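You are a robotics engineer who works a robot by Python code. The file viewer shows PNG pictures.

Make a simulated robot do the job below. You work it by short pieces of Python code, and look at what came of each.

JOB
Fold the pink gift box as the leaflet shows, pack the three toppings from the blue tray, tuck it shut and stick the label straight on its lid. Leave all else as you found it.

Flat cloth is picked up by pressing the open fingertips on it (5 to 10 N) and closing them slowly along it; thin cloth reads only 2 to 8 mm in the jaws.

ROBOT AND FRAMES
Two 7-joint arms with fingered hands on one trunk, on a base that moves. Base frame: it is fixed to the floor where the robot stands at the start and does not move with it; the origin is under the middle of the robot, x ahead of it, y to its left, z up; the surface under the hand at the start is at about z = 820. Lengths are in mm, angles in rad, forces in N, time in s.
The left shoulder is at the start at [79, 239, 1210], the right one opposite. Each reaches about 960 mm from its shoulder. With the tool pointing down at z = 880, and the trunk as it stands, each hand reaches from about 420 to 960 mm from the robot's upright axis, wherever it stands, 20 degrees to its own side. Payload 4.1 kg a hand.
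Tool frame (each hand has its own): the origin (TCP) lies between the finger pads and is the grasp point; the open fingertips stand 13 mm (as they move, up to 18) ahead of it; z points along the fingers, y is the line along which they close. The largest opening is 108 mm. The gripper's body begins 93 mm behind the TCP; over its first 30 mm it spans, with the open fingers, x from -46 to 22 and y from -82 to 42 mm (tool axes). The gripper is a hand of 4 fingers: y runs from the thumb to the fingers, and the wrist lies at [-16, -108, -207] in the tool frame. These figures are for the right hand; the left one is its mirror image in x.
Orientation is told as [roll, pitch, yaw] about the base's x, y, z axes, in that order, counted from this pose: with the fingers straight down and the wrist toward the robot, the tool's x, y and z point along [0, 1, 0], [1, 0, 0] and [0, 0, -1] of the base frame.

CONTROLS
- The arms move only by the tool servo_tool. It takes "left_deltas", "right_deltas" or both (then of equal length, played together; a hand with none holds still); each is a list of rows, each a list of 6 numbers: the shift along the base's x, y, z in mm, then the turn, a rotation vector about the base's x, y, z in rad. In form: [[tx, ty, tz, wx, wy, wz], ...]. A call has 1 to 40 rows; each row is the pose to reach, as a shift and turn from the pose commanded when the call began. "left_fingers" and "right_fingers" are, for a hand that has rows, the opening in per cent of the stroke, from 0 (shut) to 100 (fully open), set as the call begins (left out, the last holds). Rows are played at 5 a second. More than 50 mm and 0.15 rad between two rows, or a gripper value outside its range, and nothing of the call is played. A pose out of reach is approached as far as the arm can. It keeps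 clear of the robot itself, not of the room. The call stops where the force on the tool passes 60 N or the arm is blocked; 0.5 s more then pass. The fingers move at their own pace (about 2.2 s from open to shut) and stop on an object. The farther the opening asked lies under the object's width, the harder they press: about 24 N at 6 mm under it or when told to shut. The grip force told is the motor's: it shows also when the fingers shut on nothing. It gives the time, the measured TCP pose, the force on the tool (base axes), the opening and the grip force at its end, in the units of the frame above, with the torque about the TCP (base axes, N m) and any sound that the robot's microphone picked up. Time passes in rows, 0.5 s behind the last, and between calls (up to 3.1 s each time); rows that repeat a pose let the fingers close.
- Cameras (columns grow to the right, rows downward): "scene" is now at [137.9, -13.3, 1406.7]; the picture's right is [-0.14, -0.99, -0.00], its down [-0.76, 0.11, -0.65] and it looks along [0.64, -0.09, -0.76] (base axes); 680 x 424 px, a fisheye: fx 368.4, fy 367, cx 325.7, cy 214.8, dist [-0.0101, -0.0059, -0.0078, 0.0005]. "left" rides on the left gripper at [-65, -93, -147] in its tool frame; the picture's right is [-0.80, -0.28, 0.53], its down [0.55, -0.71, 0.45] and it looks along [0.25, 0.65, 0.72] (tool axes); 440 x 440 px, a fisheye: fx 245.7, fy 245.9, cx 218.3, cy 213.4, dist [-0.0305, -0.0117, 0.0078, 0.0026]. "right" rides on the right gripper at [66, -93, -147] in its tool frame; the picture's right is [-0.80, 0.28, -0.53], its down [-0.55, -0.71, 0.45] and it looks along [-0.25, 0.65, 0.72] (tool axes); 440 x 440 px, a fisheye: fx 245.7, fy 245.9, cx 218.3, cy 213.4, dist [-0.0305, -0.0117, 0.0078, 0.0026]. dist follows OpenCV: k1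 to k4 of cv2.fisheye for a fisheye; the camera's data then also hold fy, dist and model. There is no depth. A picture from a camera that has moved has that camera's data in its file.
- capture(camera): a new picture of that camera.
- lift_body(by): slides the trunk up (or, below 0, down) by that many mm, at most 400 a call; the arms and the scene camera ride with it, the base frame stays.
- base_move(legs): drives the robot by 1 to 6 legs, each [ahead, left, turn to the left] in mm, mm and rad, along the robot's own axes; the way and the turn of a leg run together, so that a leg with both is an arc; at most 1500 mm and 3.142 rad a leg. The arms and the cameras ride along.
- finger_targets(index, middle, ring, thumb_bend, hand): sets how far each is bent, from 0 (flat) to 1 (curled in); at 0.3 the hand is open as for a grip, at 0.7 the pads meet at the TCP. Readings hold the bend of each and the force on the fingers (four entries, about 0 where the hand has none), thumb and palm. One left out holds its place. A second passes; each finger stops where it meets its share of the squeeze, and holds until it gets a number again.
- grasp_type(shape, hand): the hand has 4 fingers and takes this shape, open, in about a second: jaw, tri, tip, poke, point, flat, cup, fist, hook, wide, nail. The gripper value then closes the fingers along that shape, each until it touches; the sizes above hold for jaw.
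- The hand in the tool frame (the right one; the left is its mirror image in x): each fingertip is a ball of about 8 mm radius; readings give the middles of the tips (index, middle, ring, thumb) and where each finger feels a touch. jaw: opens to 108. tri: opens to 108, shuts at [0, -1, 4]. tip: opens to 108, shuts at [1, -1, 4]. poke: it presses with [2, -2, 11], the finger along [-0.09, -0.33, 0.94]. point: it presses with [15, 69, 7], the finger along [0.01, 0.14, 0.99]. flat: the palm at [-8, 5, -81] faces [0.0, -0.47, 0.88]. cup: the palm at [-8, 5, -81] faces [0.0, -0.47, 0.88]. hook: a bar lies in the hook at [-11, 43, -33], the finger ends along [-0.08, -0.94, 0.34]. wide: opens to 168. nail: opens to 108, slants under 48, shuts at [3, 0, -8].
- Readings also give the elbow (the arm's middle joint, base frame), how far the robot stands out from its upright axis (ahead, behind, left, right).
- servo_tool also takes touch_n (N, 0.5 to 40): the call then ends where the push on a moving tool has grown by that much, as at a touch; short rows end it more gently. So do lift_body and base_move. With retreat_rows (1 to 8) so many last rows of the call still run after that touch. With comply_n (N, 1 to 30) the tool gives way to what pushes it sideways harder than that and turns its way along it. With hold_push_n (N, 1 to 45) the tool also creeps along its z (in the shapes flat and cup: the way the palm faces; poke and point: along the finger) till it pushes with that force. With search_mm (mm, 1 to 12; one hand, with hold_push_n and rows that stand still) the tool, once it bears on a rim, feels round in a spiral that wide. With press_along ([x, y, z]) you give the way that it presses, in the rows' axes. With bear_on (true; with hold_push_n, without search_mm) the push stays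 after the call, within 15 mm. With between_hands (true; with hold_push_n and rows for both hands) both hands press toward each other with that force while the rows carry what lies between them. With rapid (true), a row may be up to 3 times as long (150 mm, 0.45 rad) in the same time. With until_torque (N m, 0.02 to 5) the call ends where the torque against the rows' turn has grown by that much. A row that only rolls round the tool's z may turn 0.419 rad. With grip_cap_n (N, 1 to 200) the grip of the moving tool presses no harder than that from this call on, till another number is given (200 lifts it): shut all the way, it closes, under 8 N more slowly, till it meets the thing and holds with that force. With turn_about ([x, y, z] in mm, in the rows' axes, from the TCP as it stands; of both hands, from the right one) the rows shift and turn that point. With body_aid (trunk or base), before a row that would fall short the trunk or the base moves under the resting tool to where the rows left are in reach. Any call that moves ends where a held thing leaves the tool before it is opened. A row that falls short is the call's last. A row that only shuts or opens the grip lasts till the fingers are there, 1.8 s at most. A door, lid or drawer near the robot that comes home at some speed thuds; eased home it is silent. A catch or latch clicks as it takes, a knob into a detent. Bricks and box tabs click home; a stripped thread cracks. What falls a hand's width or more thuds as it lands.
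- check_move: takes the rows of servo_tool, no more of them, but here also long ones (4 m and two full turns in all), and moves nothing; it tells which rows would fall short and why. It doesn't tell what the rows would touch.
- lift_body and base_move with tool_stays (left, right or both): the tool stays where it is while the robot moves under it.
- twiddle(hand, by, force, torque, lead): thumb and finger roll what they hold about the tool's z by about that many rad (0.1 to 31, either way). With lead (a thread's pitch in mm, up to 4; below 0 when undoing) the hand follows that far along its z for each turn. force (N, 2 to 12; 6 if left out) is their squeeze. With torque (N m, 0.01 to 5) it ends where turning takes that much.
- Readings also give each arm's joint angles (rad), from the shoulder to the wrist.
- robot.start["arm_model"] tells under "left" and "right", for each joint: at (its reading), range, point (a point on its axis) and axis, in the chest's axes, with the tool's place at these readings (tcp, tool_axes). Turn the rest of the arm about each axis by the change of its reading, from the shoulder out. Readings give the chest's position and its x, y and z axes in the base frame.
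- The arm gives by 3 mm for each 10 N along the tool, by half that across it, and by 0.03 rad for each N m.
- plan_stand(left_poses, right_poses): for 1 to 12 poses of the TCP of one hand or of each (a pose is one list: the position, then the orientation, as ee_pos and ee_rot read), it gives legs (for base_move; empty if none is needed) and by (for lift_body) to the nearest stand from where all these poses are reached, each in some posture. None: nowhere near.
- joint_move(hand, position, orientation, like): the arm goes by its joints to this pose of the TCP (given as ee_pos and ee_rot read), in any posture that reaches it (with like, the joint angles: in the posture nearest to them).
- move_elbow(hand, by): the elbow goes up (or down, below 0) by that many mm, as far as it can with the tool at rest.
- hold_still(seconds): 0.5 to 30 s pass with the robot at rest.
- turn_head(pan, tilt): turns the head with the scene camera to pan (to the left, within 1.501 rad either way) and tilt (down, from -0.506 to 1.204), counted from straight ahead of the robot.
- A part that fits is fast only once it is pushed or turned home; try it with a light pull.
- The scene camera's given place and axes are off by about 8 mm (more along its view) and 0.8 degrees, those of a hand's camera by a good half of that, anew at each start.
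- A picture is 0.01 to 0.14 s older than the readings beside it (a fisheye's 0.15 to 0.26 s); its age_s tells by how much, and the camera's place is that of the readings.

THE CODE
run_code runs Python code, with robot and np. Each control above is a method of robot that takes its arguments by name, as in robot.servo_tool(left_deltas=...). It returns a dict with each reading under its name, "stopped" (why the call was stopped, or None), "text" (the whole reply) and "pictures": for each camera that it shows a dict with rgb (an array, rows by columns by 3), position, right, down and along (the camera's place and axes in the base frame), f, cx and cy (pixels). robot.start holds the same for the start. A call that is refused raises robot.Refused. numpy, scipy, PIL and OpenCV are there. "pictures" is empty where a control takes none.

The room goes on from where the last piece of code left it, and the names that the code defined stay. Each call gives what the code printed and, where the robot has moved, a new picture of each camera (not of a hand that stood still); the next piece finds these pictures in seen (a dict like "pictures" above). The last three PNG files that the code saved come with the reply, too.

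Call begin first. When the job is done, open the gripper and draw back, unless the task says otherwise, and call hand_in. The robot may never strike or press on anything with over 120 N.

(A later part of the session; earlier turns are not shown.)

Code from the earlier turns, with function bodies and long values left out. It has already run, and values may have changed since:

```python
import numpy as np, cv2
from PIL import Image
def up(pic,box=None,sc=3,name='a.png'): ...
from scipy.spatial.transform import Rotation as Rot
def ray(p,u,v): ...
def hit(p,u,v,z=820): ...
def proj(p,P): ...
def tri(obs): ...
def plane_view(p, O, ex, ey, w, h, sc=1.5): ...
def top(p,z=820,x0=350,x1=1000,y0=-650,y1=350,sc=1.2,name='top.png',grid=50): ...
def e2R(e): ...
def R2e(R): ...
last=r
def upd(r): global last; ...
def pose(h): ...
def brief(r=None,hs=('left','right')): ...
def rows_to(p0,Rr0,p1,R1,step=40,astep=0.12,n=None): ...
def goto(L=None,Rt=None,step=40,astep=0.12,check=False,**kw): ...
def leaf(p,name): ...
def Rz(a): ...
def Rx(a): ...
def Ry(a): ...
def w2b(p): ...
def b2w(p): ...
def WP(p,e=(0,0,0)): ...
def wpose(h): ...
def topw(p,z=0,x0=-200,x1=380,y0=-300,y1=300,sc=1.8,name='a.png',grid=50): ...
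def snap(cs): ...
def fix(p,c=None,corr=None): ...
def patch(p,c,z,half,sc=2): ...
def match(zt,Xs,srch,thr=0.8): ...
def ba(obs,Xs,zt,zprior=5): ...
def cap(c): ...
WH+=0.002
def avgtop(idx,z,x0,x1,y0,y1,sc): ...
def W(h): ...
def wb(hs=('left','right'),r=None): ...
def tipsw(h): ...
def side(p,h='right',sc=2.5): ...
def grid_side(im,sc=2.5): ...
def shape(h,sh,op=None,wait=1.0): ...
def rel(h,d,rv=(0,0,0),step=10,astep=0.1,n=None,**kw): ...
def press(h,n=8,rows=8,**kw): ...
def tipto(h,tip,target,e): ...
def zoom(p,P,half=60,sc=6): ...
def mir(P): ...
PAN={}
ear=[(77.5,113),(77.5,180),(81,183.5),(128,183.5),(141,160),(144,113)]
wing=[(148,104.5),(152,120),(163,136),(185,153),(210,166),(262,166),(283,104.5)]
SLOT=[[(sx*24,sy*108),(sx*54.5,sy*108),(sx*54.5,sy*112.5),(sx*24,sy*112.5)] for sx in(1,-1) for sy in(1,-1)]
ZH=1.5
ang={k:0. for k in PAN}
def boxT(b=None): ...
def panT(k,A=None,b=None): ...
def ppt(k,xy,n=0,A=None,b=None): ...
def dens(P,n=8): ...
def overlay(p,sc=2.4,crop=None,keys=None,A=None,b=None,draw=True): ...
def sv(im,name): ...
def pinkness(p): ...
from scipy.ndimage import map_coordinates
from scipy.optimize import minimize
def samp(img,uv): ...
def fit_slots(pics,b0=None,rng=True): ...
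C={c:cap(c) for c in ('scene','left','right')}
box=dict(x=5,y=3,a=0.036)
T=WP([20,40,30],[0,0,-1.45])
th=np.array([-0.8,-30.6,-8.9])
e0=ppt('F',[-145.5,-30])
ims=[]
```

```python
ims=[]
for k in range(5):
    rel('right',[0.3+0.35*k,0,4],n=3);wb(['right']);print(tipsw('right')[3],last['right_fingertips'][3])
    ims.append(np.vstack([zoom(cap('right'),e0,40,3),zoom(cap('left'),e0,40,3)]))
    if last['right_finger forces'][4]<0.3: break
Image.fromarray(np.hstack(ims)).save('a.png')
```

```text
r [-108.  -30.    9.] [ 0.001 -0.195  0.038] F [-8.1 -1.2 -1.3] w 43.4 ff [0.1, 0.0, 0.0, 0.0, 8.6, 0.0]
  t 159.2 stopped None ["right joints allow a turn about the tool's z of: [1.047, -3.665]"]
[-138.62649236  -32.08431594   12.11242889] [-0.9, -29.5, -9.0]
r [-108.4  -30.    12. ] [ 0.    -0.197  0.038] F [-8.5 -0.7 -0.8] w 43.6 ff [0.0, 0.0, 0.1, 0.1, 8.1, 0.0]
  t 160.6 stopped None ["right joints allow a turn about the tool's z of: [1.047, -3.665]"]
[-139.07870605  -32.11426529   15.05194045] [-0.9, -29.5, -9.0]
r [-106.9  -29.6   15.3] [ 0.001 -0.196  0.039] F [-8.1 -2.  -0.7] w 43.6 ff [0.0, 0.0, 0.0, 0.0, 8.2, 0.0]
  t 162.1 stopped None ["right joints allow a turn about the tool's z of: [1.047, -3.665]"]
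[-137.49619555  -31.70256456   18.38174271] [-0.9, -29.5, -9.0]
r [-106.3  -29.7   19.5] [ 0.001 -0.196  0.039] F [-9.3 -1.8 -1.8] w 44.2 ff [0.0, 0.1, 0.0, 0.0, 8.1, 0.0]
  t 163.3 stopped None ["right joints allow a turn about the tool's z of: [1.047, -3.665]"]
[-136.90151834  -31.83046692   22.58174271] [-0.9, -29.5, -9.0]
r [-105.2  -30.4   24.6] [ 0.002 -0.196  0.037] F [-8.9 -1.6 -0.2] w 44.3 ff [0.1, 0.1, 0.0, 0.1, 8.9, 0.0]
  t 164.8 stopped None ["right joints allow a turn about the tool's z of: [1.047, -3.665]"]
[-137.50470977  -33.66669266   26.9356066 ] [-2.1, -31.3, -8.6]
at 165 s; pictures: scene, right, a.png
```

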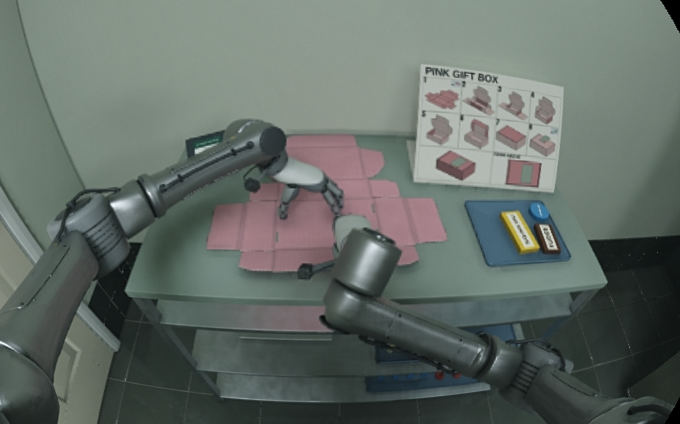

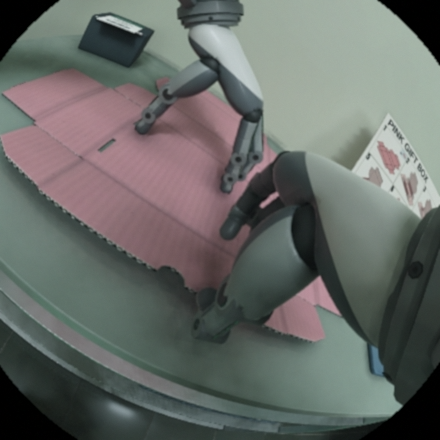

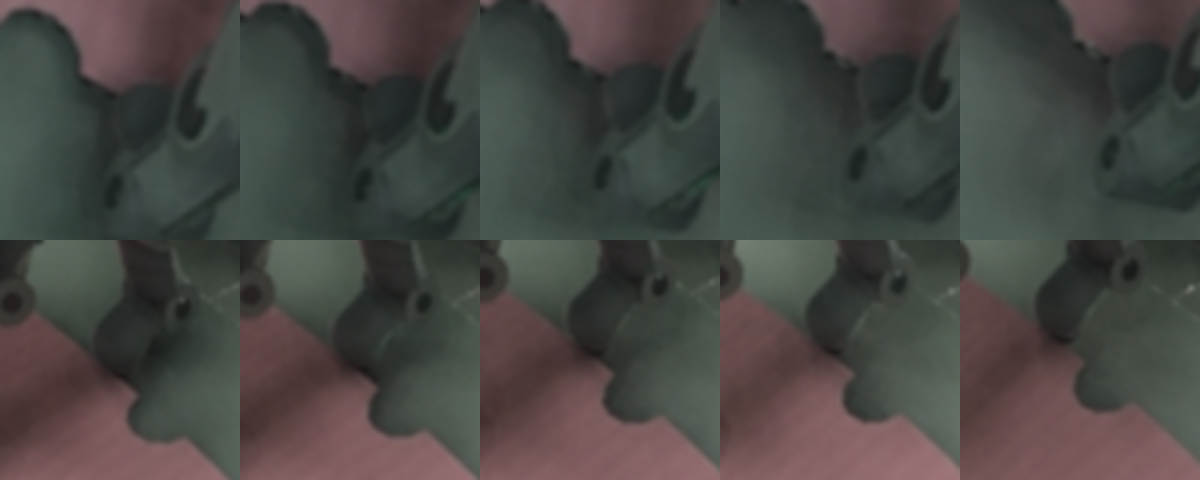

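```python
def swing(h,pt,axis,deg,turn=1.0,tip=None,n=None,**kw):
    """move tool point `tip` (tool frame) round the axis through pt (W frame); tool turns by turn*deg"""
    p,Rm=wpose(h); tip=np.zeros(3) if tip is None else np.array(tip,float)
    axis=np.array(axis,float)/np.linalg.norm(axis); n=n or min(40,max(2,int(abs(deg)/3)))
    t0=p+Rm@tip; rows=[]
    for i in range(1,n+1):
        a=np.radians(deg)*i/n
        t=pt+Rot.from_rotvec(axis*a).apply(t0-pt); Rn=Rot.from_rotvec(axis*a*turn).as_matrix()@Rm
        rows.append(list(Rz(WH)@(t-Rn@tip-p))+list(Rz(WH)@axis*a*turn))
    return upd(robot.servo_tool(**{h+'_deltas':rows},**kw))
def hinge(k):
    par,hg,_=PAN[k]; T=panT(par); return T[:3,:3]@np.array([*hg[0],0.])+T[:3,3], T[:3,:3]@np.array([*hg[1],0.])
box,_=fit_slots([cap('left')],box,rng=False);print(box)
box=dict(x=6,y=3,a=0.036)
hp,ha=hinge('F');print(hp,ha)
nail=np.array([-1,-29,-1.5])
for k in range(3):
    swing('right',hp,ha,11,turn=0.7,tip=nail);wb(['right'])
    if last['right_finger forces'][4]<0.3: break
```

```text
{'x': np.float64(12.0), 'y': np.float64(4.3), 'a': np.float64(0.0516)}
[-68.45172921   0.31857927   1.5       ] [-0.03599222  0.99935207  0.        ]
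r [-96.6 -29.5  34.5] [-0.003 -0.067  0.038] F [1.3 0.3 1.3] w 43.3 ff [0.0, 0.0, 0.0, 0.0, 0.0, 0.0]
  t 169.2 stopped None ["right joints allow a turn about the tool's z of: [0.873, -3.491]"]
at 169 s; pictures: scene, right
```

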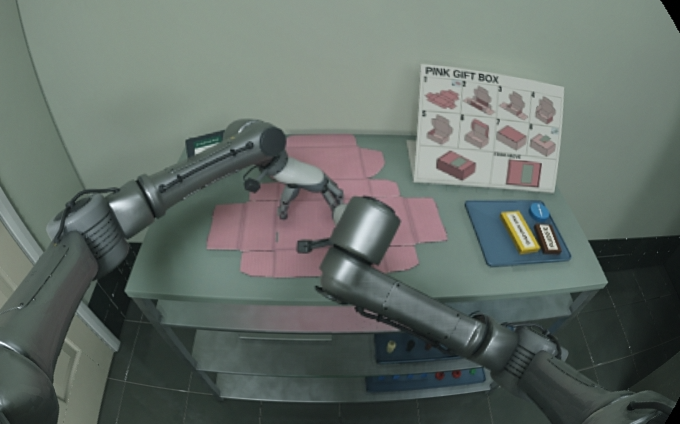

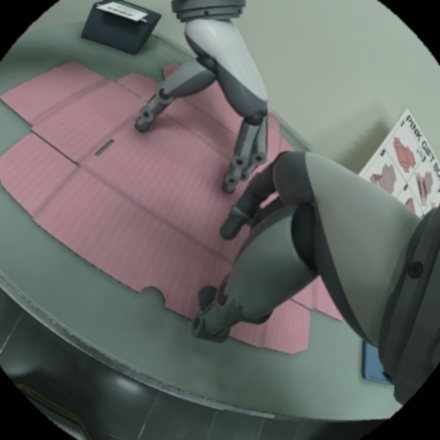

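```python
rel('right',[0,-20,60],step=20)
goto(Rt=WP([-80,-200,130],[0,0,0.5]))
S=cap('scene')
topw(S,0,-260,-100,-450,450,1.3,'a.png',grid=20)
for k in range(2):
    rel('left',[-52,0,0],rv=[0,0,-0.02],n=12,hold_push_n=8,press_along=[0,0,-1],bear_on=True);wb(['left'])
C={c:cap(c) for c in ('scene','right')}
for c in C: print(c,fit_slots([C[c]],dict(x=-96,y=3,a=0.0)))
```

```text
l [-29.9  39.   15. ] [ 0.005 -0.017 -1.463] F [2.6 2.4 9.1] w 103.7 ff [0.0, 9.0, 0.0, 0.0, 0.1, 0.0]
  t 177.8 stopped None ["left joints allow a turn about the tool's z of: [1.222, -2.443]"]
l [-83.5  39.4  15.8] [ 0.007 -0.019 -1.481] F [3.4 1.  9.7] w 104.4 ff [0.0, 10.0, 0.0, 0.0, 0.0, 0.0]
  t 180.7 stopped None ["left joints allow a turn about the tool's z of: [2.793, -2.269]"]
scene ({'x': np.float64(-112.4), 'y': np.float64(-10.8), 'a': np.float64(0.0075)}, np.float64(-0.047))
right ({'x': np.float64(-75.6), 'y': np.float64(-1.3), 'a': np.float64(0.0345)}, np.float64(-0.075))
at 181 s; pictures: scene, right, left, a.png
```

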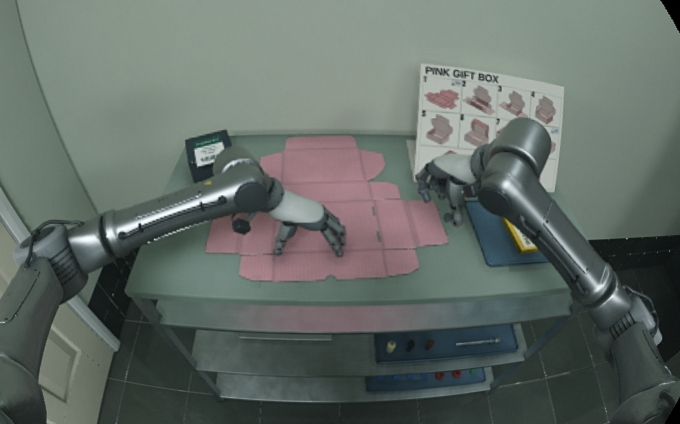

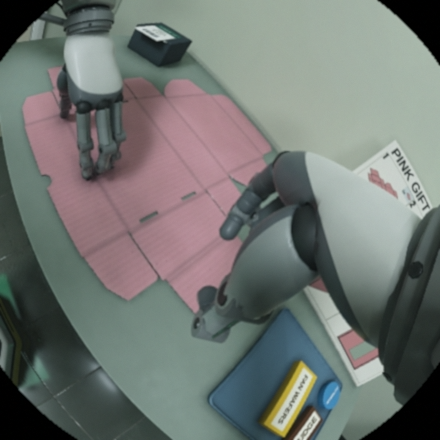

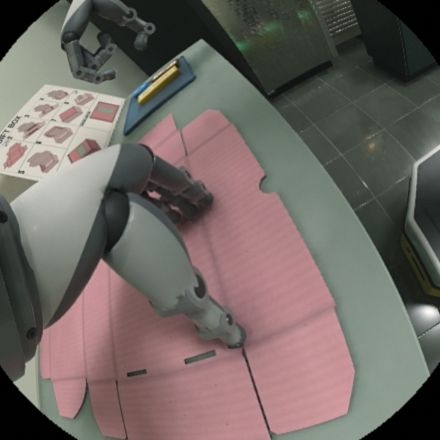

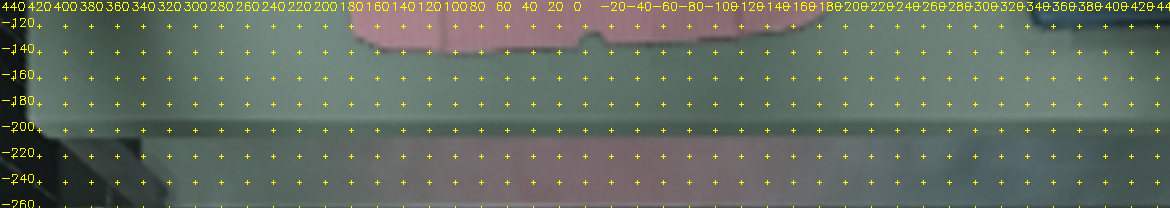

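```python
rel('left',[0,0,60],step=20)
goto(L=WP([-20,170,130],[0,0,-0.5]),Rt=WP([-20,-170,130],[0,0,0.5]))
upd(robot.grasp_type(shape='poke',hand='left'));shape('right','poke',wait=2)
C={c:cap(c) for c in ('scene','left','right')}
fs=[fit_slots([C[c]],dict(x=0,y=0,a=0.03)) for c in C];print(fs)
box={k:float(np.mean([f[0][k] for f in fs])) for k in 'xya'};print(box)
sv(overlay(C['scene'],3,(150,100,500,310)),'a.png')
print(last['left_fingertips'],last['right_fingertips'])
```

```text
[({'x': np.float64(-0.6), 'y': np.float64(2.3), 'a': np.float64(0.0521)}, np.float64(-0.088)), ({'x': np.float64(1.2), 'y': np.float64(4.4), 'a': np.float64(0.0548)}, np.float64(-0.13)), ({'x': np.float64(1.0), 'y': np.float64(3.2), 'a': np.float64(0.0522)}, np.float64(-0.129))]
{'x': 0.5333333333333333, 'y': 3.3000000000000003, 'a': 0.05303333333333333}
[[-1.3, 1.5, 2.7], [9.0, -4.1, -51.1], [26.4, -7.9, -60.1], [-6.4, -3.3, -44.3]] [[3.6, -0.2, 2.7], [-10.2, -3.8, -50.5], [-27.7, -7.8, -59.3], [5.6, -2.7, -45.0]]
at 190 s; pictures: scene, right, left, a.png
```

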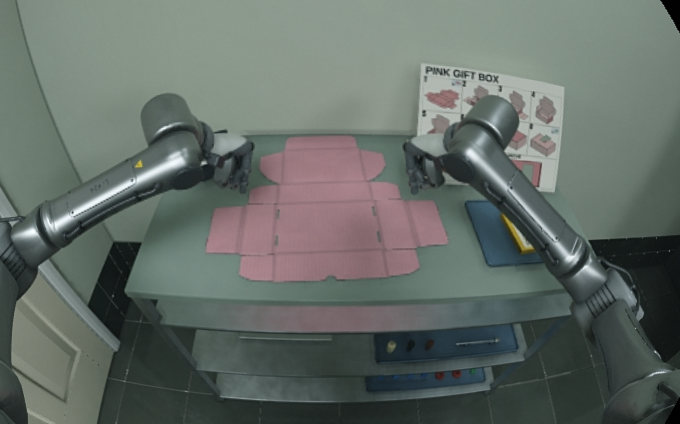

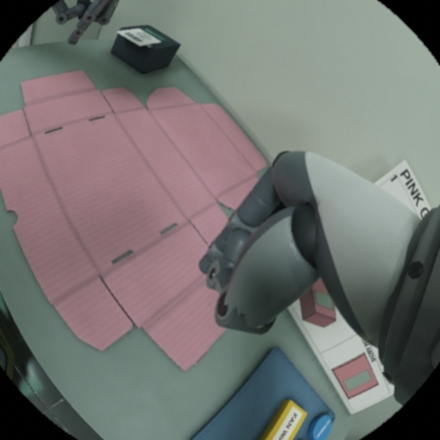

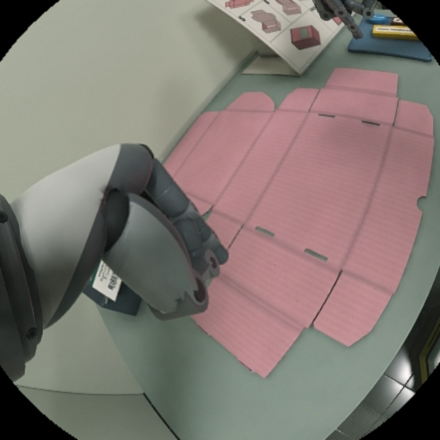

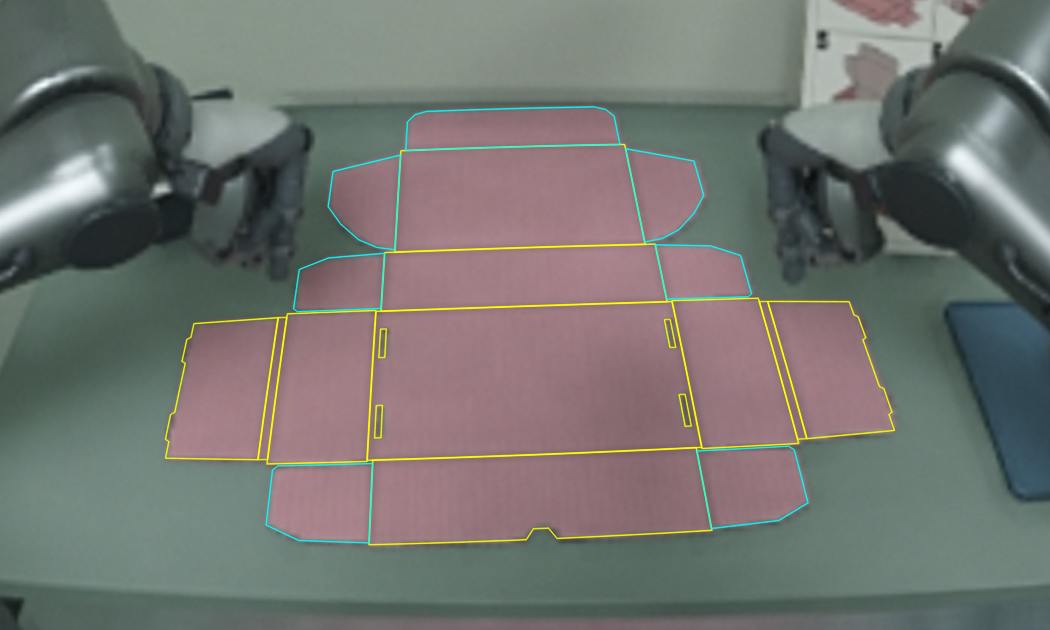

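```python
pl=ppt('IL',[70,225]);pr=ppt('IR',[70,-225]);print(pl,pr)
tl=[-2.3,0.5,3];tr=[2.5,0.5,3]
goto(L=tipto('left',tl,[pl[0]+16,pl[1],50],[0,0,0]),Rt=tipto('right',tr,[pr[0]+16,pr[1],50],[0,0,0]))
goto(L=tipto('left',tl,[pl[0]+16,pl[1],16],[0,0,0]),Rt=tipto('right',tr,[pr[0]+16,pr[1],16],[0,0,0]),step=15)
rel('left',[0,0,-12],step=1.5,touch_n=2);rel('right',[0,0,-12],step=1.5,touch_n=2);wb()
def rel2(dl,dr,n,rvl=(0,0,0),rvr=(0,0,0),**kw):
    f=lambda d,rv:[list(Rz(WH)@np.array(d,float)*(i+1)/n)+list(Rz(WH)@np.array(rv,float)*(i+1)/n) for i in range(n)]
    return upd(robot.servo_tool(left_deltas=f(dl,rvl),right_deltas=f(dr,rvr),**kw))
dx=pr[0]-pl[0]
rel2([-30,0,-0.3],[-30-dx,0,-0.3],10);wb()
```

```text
[ 58.50801034 231.69425743   1.5       ] [  82.36182506 -217.67307063    1.5       ]
l [ 75.6 235.3  11.3] [-0.004  0.001  0.002] F [ 0.1 -0.3  0.7] w 0.0 ff [0.1, 0.0, 0.0, 0.1, 0.0, 0.0]
r [  98.4 -220.1   11.9] [0.007 0.005 0.001] F [-0.3  0.6  1.2] w 0.0 ff [1.4, 0.0, 0.0, 0.1, 0.1, 0.0]
  t 197.3 stopped stopped in row 7 (right hand): the force on the tool changed by as much as was asked; the commanded pose now lies on the row's line, as far along as the tool got ["right joints allow a turn about the tool's z of: [1.396, -1.222]", "stopped in row 7 (right hand): the force on the tool changed by as much as was asked; the commanded pose now lies on the row's line, as far along as the tool got"]
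l [ 43.7 234.5  10.7] [-0.004  0.001  0.002] F [ 0.5 -0.3  1.9] w 0.0 ff [1.8, 0.1, 0.0, 0.0, 0.0, 0.0]
r [  44.7 -220.5   10.3] [0.007 0.005 0.001] F [-0.1  0.3  1.3] w 0.0 ff [0.9, 0.1, 0.1, 0.0, 0.0, 0.1]
  t 199.8 stopped None ["left joints allow a turn about the tool's z of: [1.745, -2.094]", "right joints allow a turn about the tool's z of: [1.92, -1.745]"]
at 200 s; pictures: scene, right, left
```

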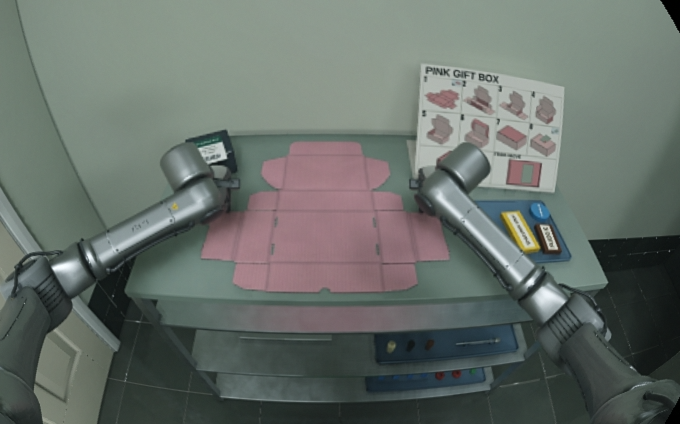

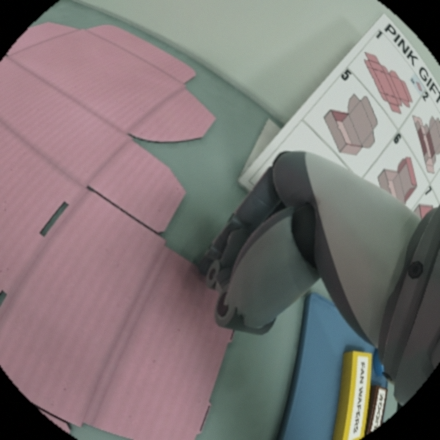

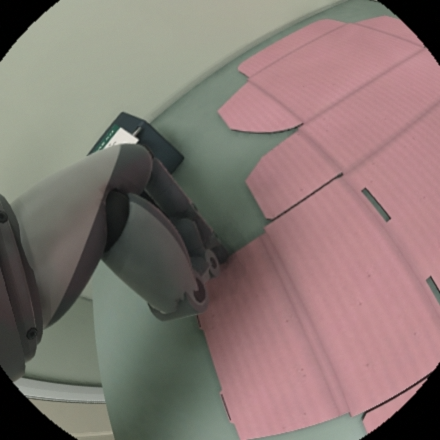

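```python
rel2([-72,0,0],[-72,0,0],16);wb()
rel2([6,0,0],[6,0,0],1);rel2([0,0,100],[0,0,100],4)
upd(robot.base_move(legs=[[-110,0,0]]));print(last['robot x, y, heading'],b2w([*last['robot x, y, heading'][:2],820]))
goto(L=WP([-120,170,130],[0,0,-0.5]),Rt=WP([-120,-170,130],[0,0,0.5]))
upd(robot.grasp_type(shape='jaw',hand='left'));shape('right','nail',44)
def look(b0=None,cs=('scene','left','right'),upd_box=True,rng=True):
    global C,box
    C={c:cap(c) for c in cs}
    fs=[fit_slots([C[c]],b0 or box,rng) for c in C];print([(c,{k:float(v) for k,v in f[0].items()},float(f[1])) for c,f in zip(C,fs)])
    if upd_box: box={k:float(np.round(np.median([f[0][k] for f in fs]),4)) for k in 'xya'};print(box)
look(dict(x=-101,y=4,a=0))
sv(overlay(C['scene'],3,(150,100,500,340)),'a.png')
```

```text
l [-28.7 234.9  12.7] [-0.004  0.     0.002] F [-0.2  1.2  3.3] w 0.0 ff [2.9, 0.0, 0.0, 0.0, 0.0, 0.1]
r [ -27.9 -220.9   12.7] [ 0.009 -0.001 -0.   ] F [ 0.4 -0.5  3.8] w 0.0 ff [5.1, 0.1, 0.0, 0.0, 0.1, 0.0]
  t 203.5 stopped None ["left joints allow a turn about the tool's z of: [3.84, -1.92]", "right joints allow a turn about the tool's z of: [2.967, -3.665]"]
[-33.8, -485.0, 0.373] [-811.96508145    9.84160819    0.        ]
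[('scene', {'x': -96.4, 'y': 5.3, 'a': 0.0099}, -0.09), ('left', {'x': -95.6, 'y': 4.9, 'a': 0.0115}, -0.128), ('right', {'x': -94.9, 'y': 6.0, 'a': 0.0125}, -0.121)]
{'x': -95.6, 'y': 5.3, 'a': 0.0115}
at 214 s; pictures: scene, right, left, a.png
```

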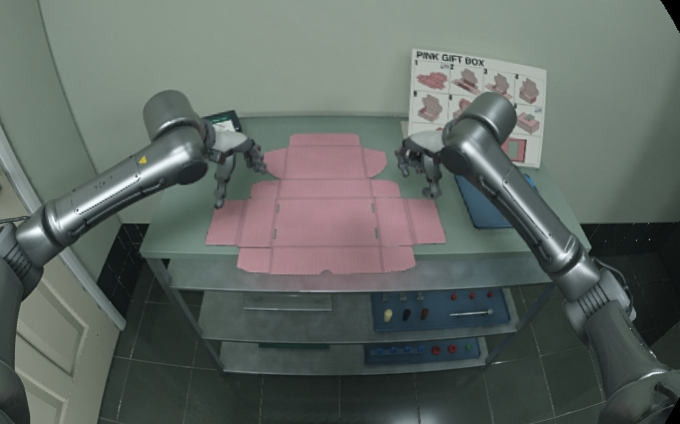

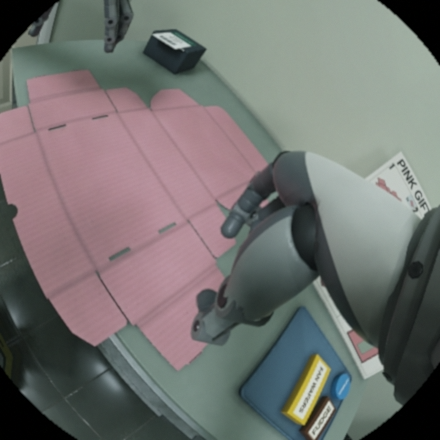

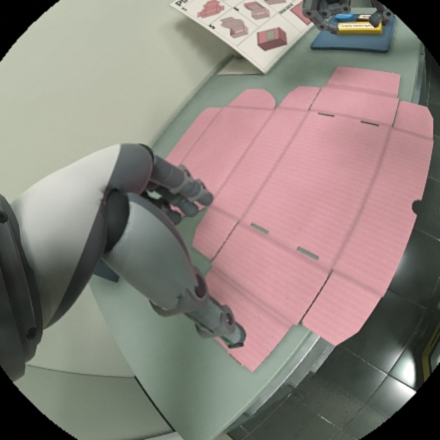

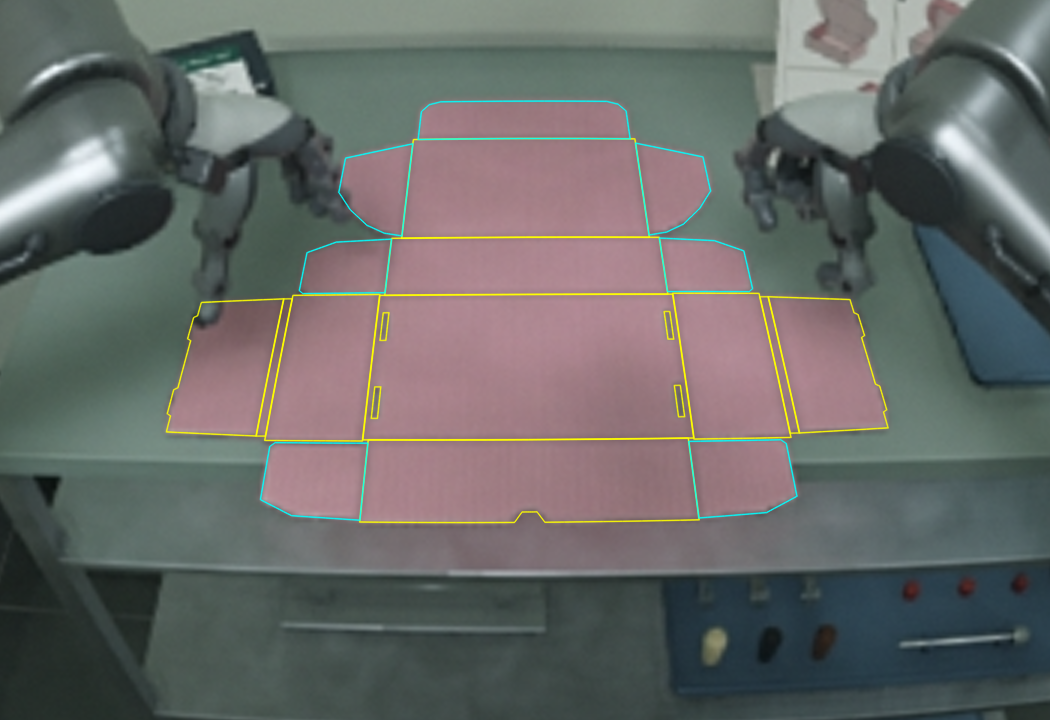

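```python
def rows_path(h,path):
    """path: list of (tcp W, R W)"""
    p,Rm=wpose(h); rows=[]
    for q,Rq in path:
        rows.append(list(Rz(WH)@(np.array(q)-p))+list(Rz(WH)@Rot.from_matrix(Rq@Rm.T).as_rotvec()))
    return rows
def densify(h,path,step=25,astep=0.12):
    p,Rm=wpose(h); out=[]
    for q,Rq in path:
        q=np.array(q,float); rv=Rot.from_matrix(Rq@Rm.T).as_rotvec()
        n=max(1,int(np.ceil(max(np.linalg.norm(q-p)/step,np.linalg.norm(rv)/astep))))
        for i in range(1,n+1): out.append((p+(q-p)*i/n,Rot.from_rotvec(rv*i/n).as_matrix()@Rm))
        p,Rm=q,Rq
    return out
def play(Lp=None,Rp=None,step=25,astep=0.12,check=False,**kw):
    a={}
    if Lp is not None: a['left_deltas']=rows_path('left',densify('left',Lp,step,astep))
    if Rp is not None: a['right_deltas']=rows_path('right',densify('right',Rp,step,astep))
    n=max(len(v) for v in a.values())
    for k in a: a[k]=a[k]+[a[k][-1]]*(n-len(a[k]))
    if check:
        t=robot.check_move(**a)['text']; return '\n'.join(l for l in t.split('\n') if 'fingertips' not in l)
    return upd(robot.servo_tool(**a,**kw))
def TT(tip,target,e):
    Rm=e if np.shape(e)==(3,3) else e2R(e)
    return (np.array(target,float)-Rm@np.array(tip,float),Rm)
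def bx(p): T=boxT(); return T[:3,:3]@np.array(p,float)+np.array([box['x'],box['y'],0])
def bR(e): return Rz(box['a'])@(e if np.shape(e)==(3,3) else e2R(e))
def BT(tip,target,e): return TT(tip,bx(target),bR(e))
def withang(**k): A=dict(ang);A.update(k);return A
print(last['right_fingertips'])
play(Lp=[BT([0,0,0],[0,45,40],[0,0,-1.45])],step=40); rel('left',[0,0,-23],step=8); press('left',12,rows=10);wb(['left'])
th=np.array(last['right_fingertips'][3])
def fpath(degs,y=-62,r=59,off=-9.5):
    return [TT(th,ppt('F',[-74.5-r,y],off,withang(F=d)),bR([0,-0.6+np.radians(d)*0.33,0])) for d in degs]
pre=[BT(th,[-175,-62,60],[0,-0.6,0]),BT(th,[-170,-62,-14],[0,-0.6,0]),BT(th,[-134,-62,-14],[0,-0.6,0])]
print(play(Rp=pre+fpath([0,30,60,90,130]),check=True,step=45))
```

```text
[[-0.1, 31.7, -8.1], [-10.2, -3.8, -50.5], [-27.6, -6.9, -59.9], [-1.8, -32.5, -8.6]]
l [-95.7  51.1  15.6] [ 0.007 -0.027 -1.431] F [-1.5  2.5 12.7] w 104.0 ff [0.0, 11.8, 0.0, 0.1, 0.8, 0.0]
  t 220.2 stopped None ["left joints allow a turn about the tool's z of: [0.698, -3.142]"]
every row is in reach
at 220 s; pictures: scene, left
```

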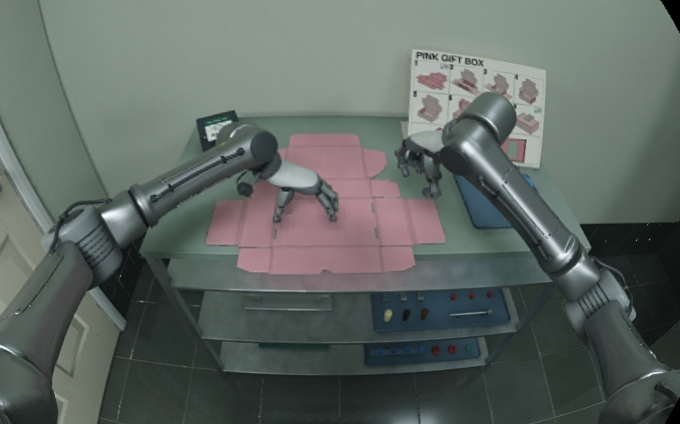

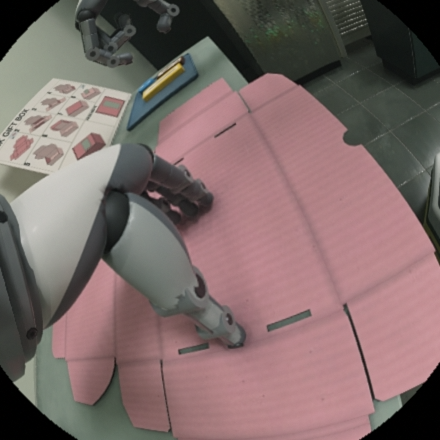

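```python
play(Rp=pre[:2],step=40);play(Rp=pre[2:],step=10);wb(['right'])
for d in (0,10,20,32,45):
    play(Rp=fpath([d]),step=5);wb(['right'])
C={c:cap(c) for c in ('scene','left','right')}
sv(overlay(C['left'],A=withang(F=45)),'a.png')
```

```text
r [-198.8  -55.8   -1.4] [ 0.006 -0.601  0.011] F [-0.5 -0.1  0.1] w 48.1 ff [0.0, 0.0, 0.0, 0.0, 0.0, 0.0]
  t 223.7 stopped None ["right joints allow a turn about the tool's z of: [0.698, -2.443]"]
r [-195.8  -55.5    3.2] [ 0.006 -0.604  0.011] F [-0.2  0.1 -0.6] w 48.1 ff [0.0, 0.1, 0.0, 0.0, 0.4, 0.1]
  t 224.7 stopped None ["right joints allow a turn about the tool's z of: [0.698, -2.443]"]
r [-196.1  -57.2   11.6] [-0.013 -0.544  0.01 ] F [ 0.  -0.8 -1.5] w 48.5 ff [0.0, 0.0, 0.1, 0.0, 2.2, 0.0]
  t 225.5 stopped None ["right joints allow a turn about the tool's z of: [0.698, -2.269]"]
r [-196.9  -54.1   19.2] [ 0.007 -0.485  0.013] F [ 1.5 -2.2 -4.6] w 48.4 ff [0.0, 0.0, 0.1, 0.0, 4.2, 0.1]
  t 226.6 stopped None ["right joints allow a turn about the tool's z of: [0.698, -5.76]"]
r [-191.   -57.6   29.3] [ 0.    -0.418  0.009] F [-1.4 -0.4 -4.5] w 48.5 ff [0.0, 0.0, 0.1, 0.0, 4.6, 0.0]
  t 227.9 stopped None ["right joints allow a turn about the tool's z of: [0.698, -5.76]"]
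r [-184.   -55.9   40.7] [ 0.002 -0.342  0.014] F [-2.1 -1.4 -5.2] w 48.2 ff [0.1, 0.1, 0.0, 0.0, 4.9, 0.1]
  t 229.1 stopped None ["right joints allow a turn about the tool's z of: [0.873, -5.585]"]
at 230 s; pictures: scene, right, left, a.png
```

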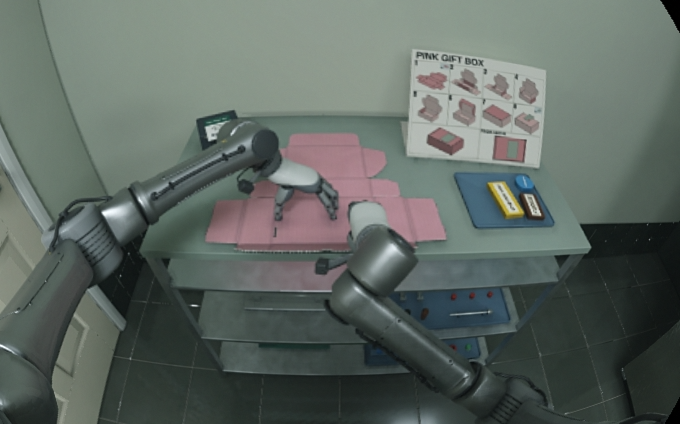

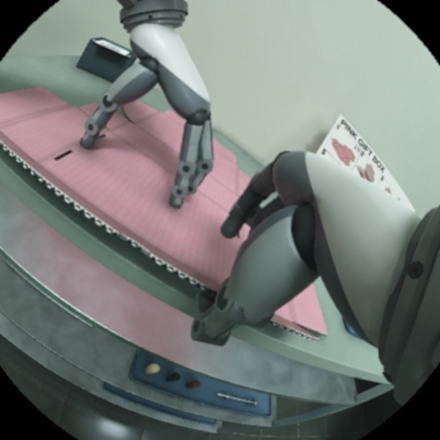

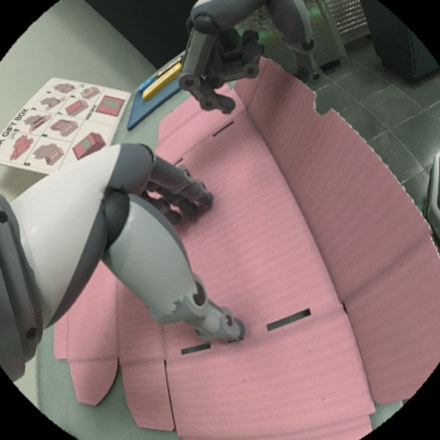

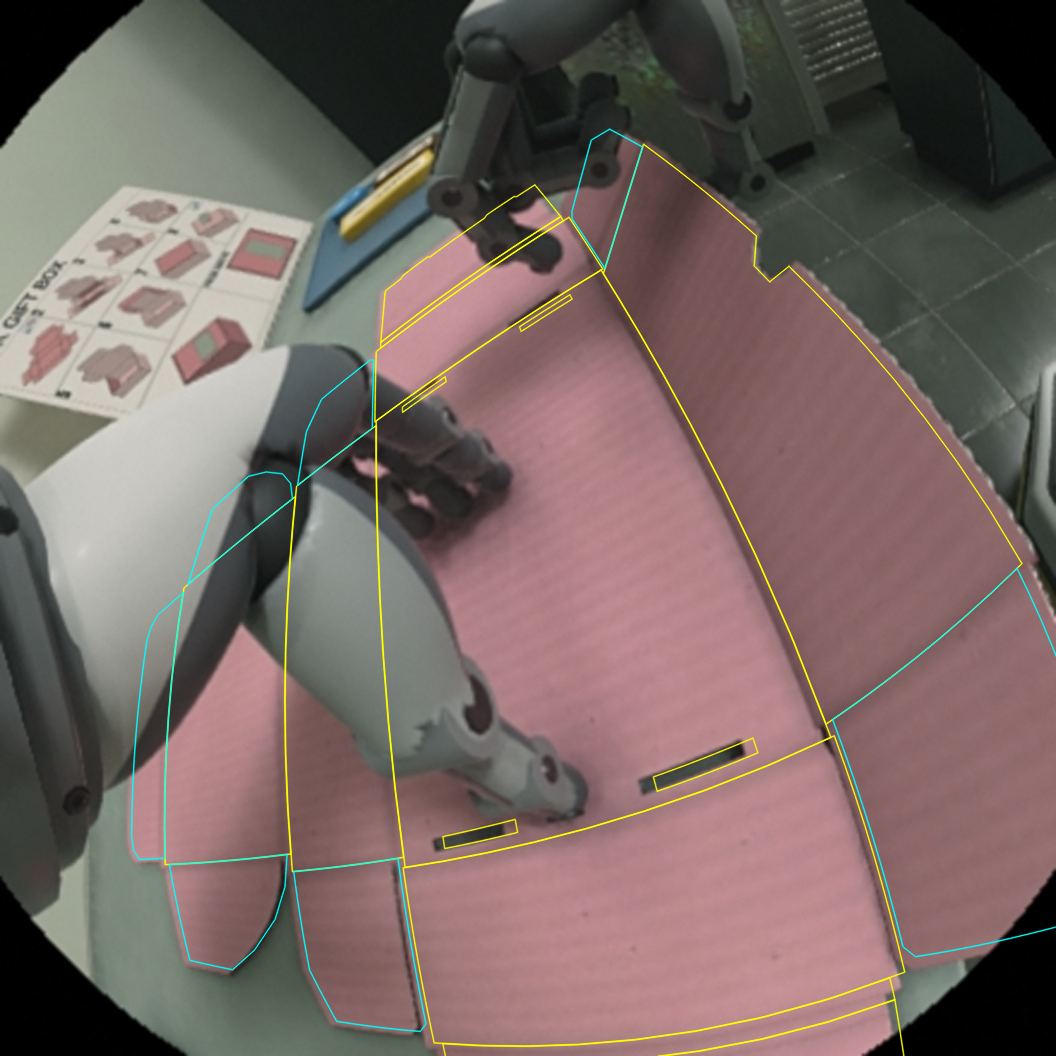

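```python
press('left',20,rows=6);wb(['left'])
for d in (60,75,90,100):
    play(Rp=fpath([d-7,d]),step=5);wb(['right'])
Ca=cap('left')
for d in (92,84,76,68,60,52):
    play(Rp=fpath([d]),step=5);print(d,last['right_finger forces'][4])
    if last['right_finger forces'][4]<0.2: break
C={c:cap(c) for c in ('scene','left','right')}
print(fit_slots([C['left']],box))
sv(overlay(Ca,A=withang(F=100)),'a.png')
sv(overlay(C['left'],A=withang(F=d)),'b.png')
```

```text
l [-95.1  49.6  14.5] [ 0.011 -0.022 -1.431] F [ 0.1  0.6 18.6] w 99.1 ff [0.1, 12.9, 0.0, 0.0, 6.5, 0.0]
  t 233.2 stopped None ["left joints allow a turn about the tool's z of: [0.698, -1.92]"]
r [-174.5  -55.5   47.9] [-0.004 -0.25   0.013] F [-2.3  0.3 -3.6] w 48.0 ff [0.1, 0.0, 0.1, 0.1, 4.1, 0.0]
  t 234.6 stopped None ["right joints allow a turn about the tool's z of: [1.047, -4.712]"]
r [-159.1  -55.1   53.2] [ 0.004 -0.17   0.01 ] F [-4.3  0.4 -2.5] w 47.8 ff [0.1, 0.0, 0.1, 0.0, 3.8, 0.1]
  t 235.9 stopped None ["right joints allow a turn about the tool's z of: [1.222, -4.363]"]
r [-146.8  -56.5   55.8] [-0.003 -0.081  0.018] F [-3.  -0.1 -2.3] w 48.0 ff [0.0, 0.1, 0.0, 0.0, 3.7, 0.0]
  t 237.3 stopped None ["right joints allow a turn about the tool's z of: [1.222, -3.84]"]
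r [-135.4  -55.6   54.1] [-0.003 -0.022  0.009] F [-3.5 -0.6 -1.4] w 47.9 ff [0.0, 0.0, 0.0, 0.0, 3.5, 0.1]
  t 238.5 stopped None ["right joints allow a turn about the tool's z of: [1.047, -3.84]"]
92 2.2
84 1.5
76 1.1
68 0.3
60 0.0
({'x': np.float64(-90.6), 'y': np.float64(6.9), 'a': np.float64(0.0192)}, np.float64(-0.173))
at 244 s; pictures: scene, right, left, a.png, b.png
```

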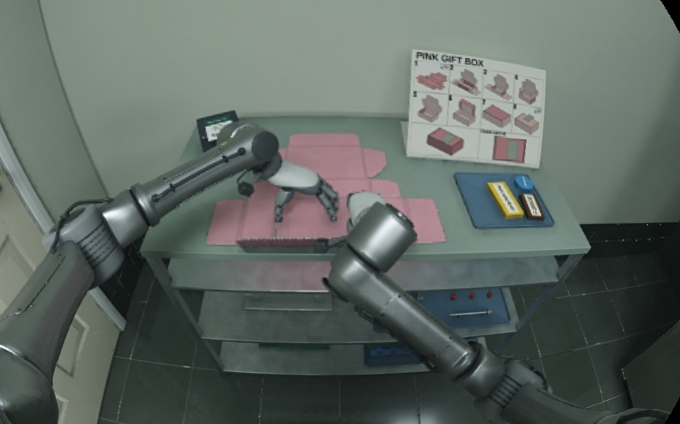

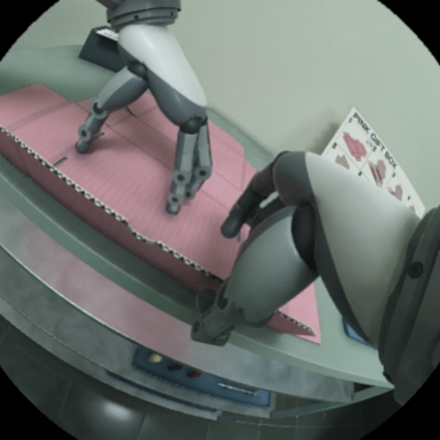

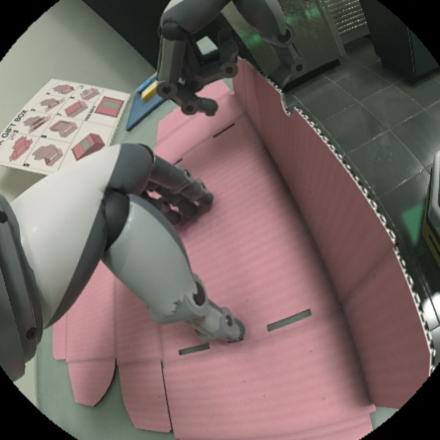

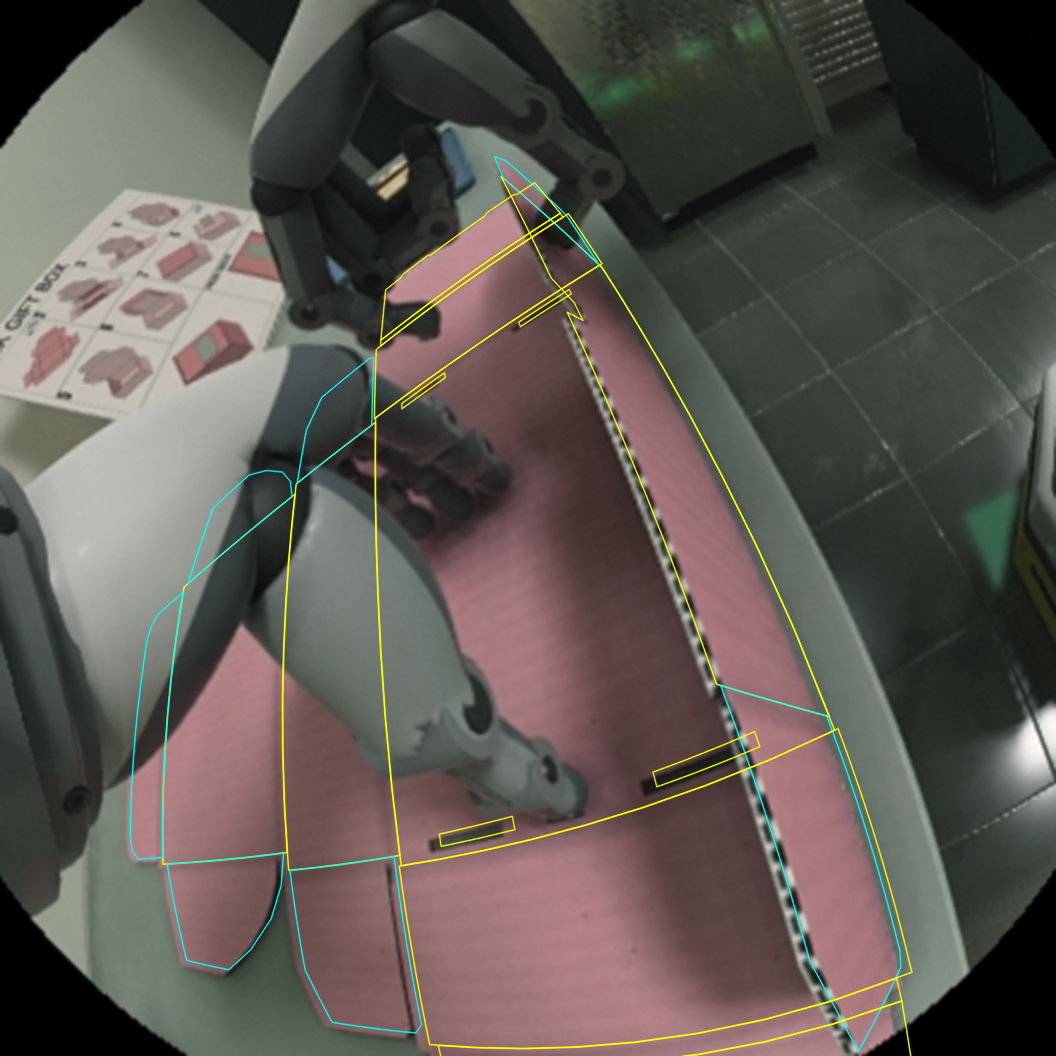

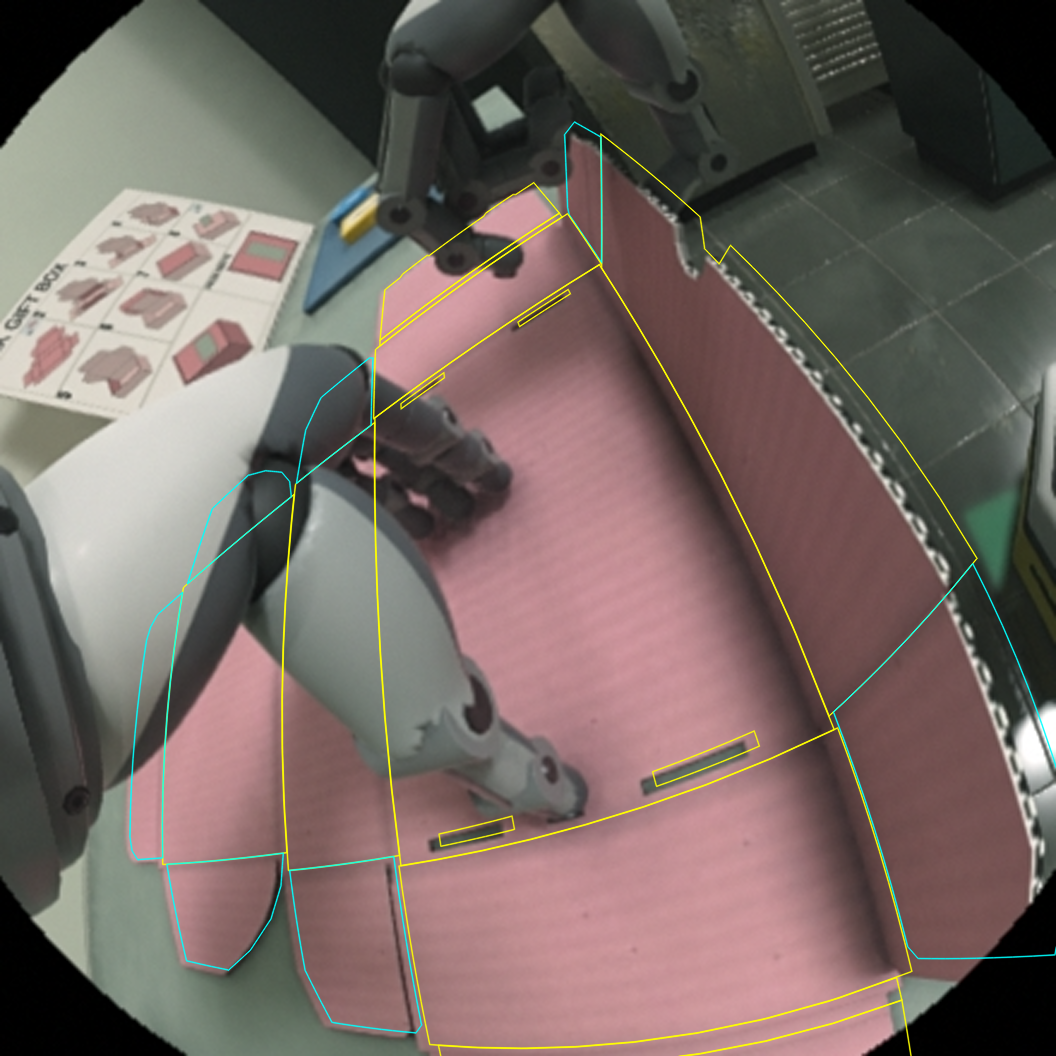

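```python
box=dict(x=-91.5,y=6.3,a=0.017)
play(Rp=fpath([70,80,90,100,110,117,124]),step=6);wb()
upd(robot.hold_still(seconds=1));wb(['right'])
Ca=cap('left')
for d in (116,108,100,94,88,82,76):
    play(Rp=fpath([d]),step=5);print(d,last['right_finger forces'][4])
C={c:cap(c) for c in ('scene','left','right')}
print(fit_slots([C['left']],box))
sv(overlay(Ca,A=withang(F=124)),'a.png')
sv(overlay(C['left'],A=withang(F=88)),'b.png')
```

```text
l [-95.3  49.9  14.8] [ 0.01  -0.025 -1.432] F [ 1.1  0.9 20.2] w 99.5 ff [0.0, 13.7, 0.1, 0.0, 5.7, 0.0]
r [-109.2  -53.7   44.9] [-0.004  0.111  0.011] F [-4.2 -0.1  1. ] w 48.1 ff [0.0, 0.1, 0.1, 0.0, 4.4, 0.0]
  t 249.8 stopped None ["right joints allow a turn about the tool's z of: [0.873, -2.094]"]
r [-109.1  -53.9   44.9] [-0.004  0.111  0.011] F [-1.9  1.1  1.7] w 47.7 ff [0.0, 0.0, 0.0, 0.0, 3.6, 0.0]
  t 251.0 stopped None []
116 2.4
108 1.5
100 0.8
94 0.5
88 0.2
82 0.0
76 0.1
({'x': np.float64(-90.5), 'y': np.float64(7.0), 'a': np.float64(0.0224)}, np.float64(-0.165))
at 258 s; pictures: scene, right, a.png, b.png
```

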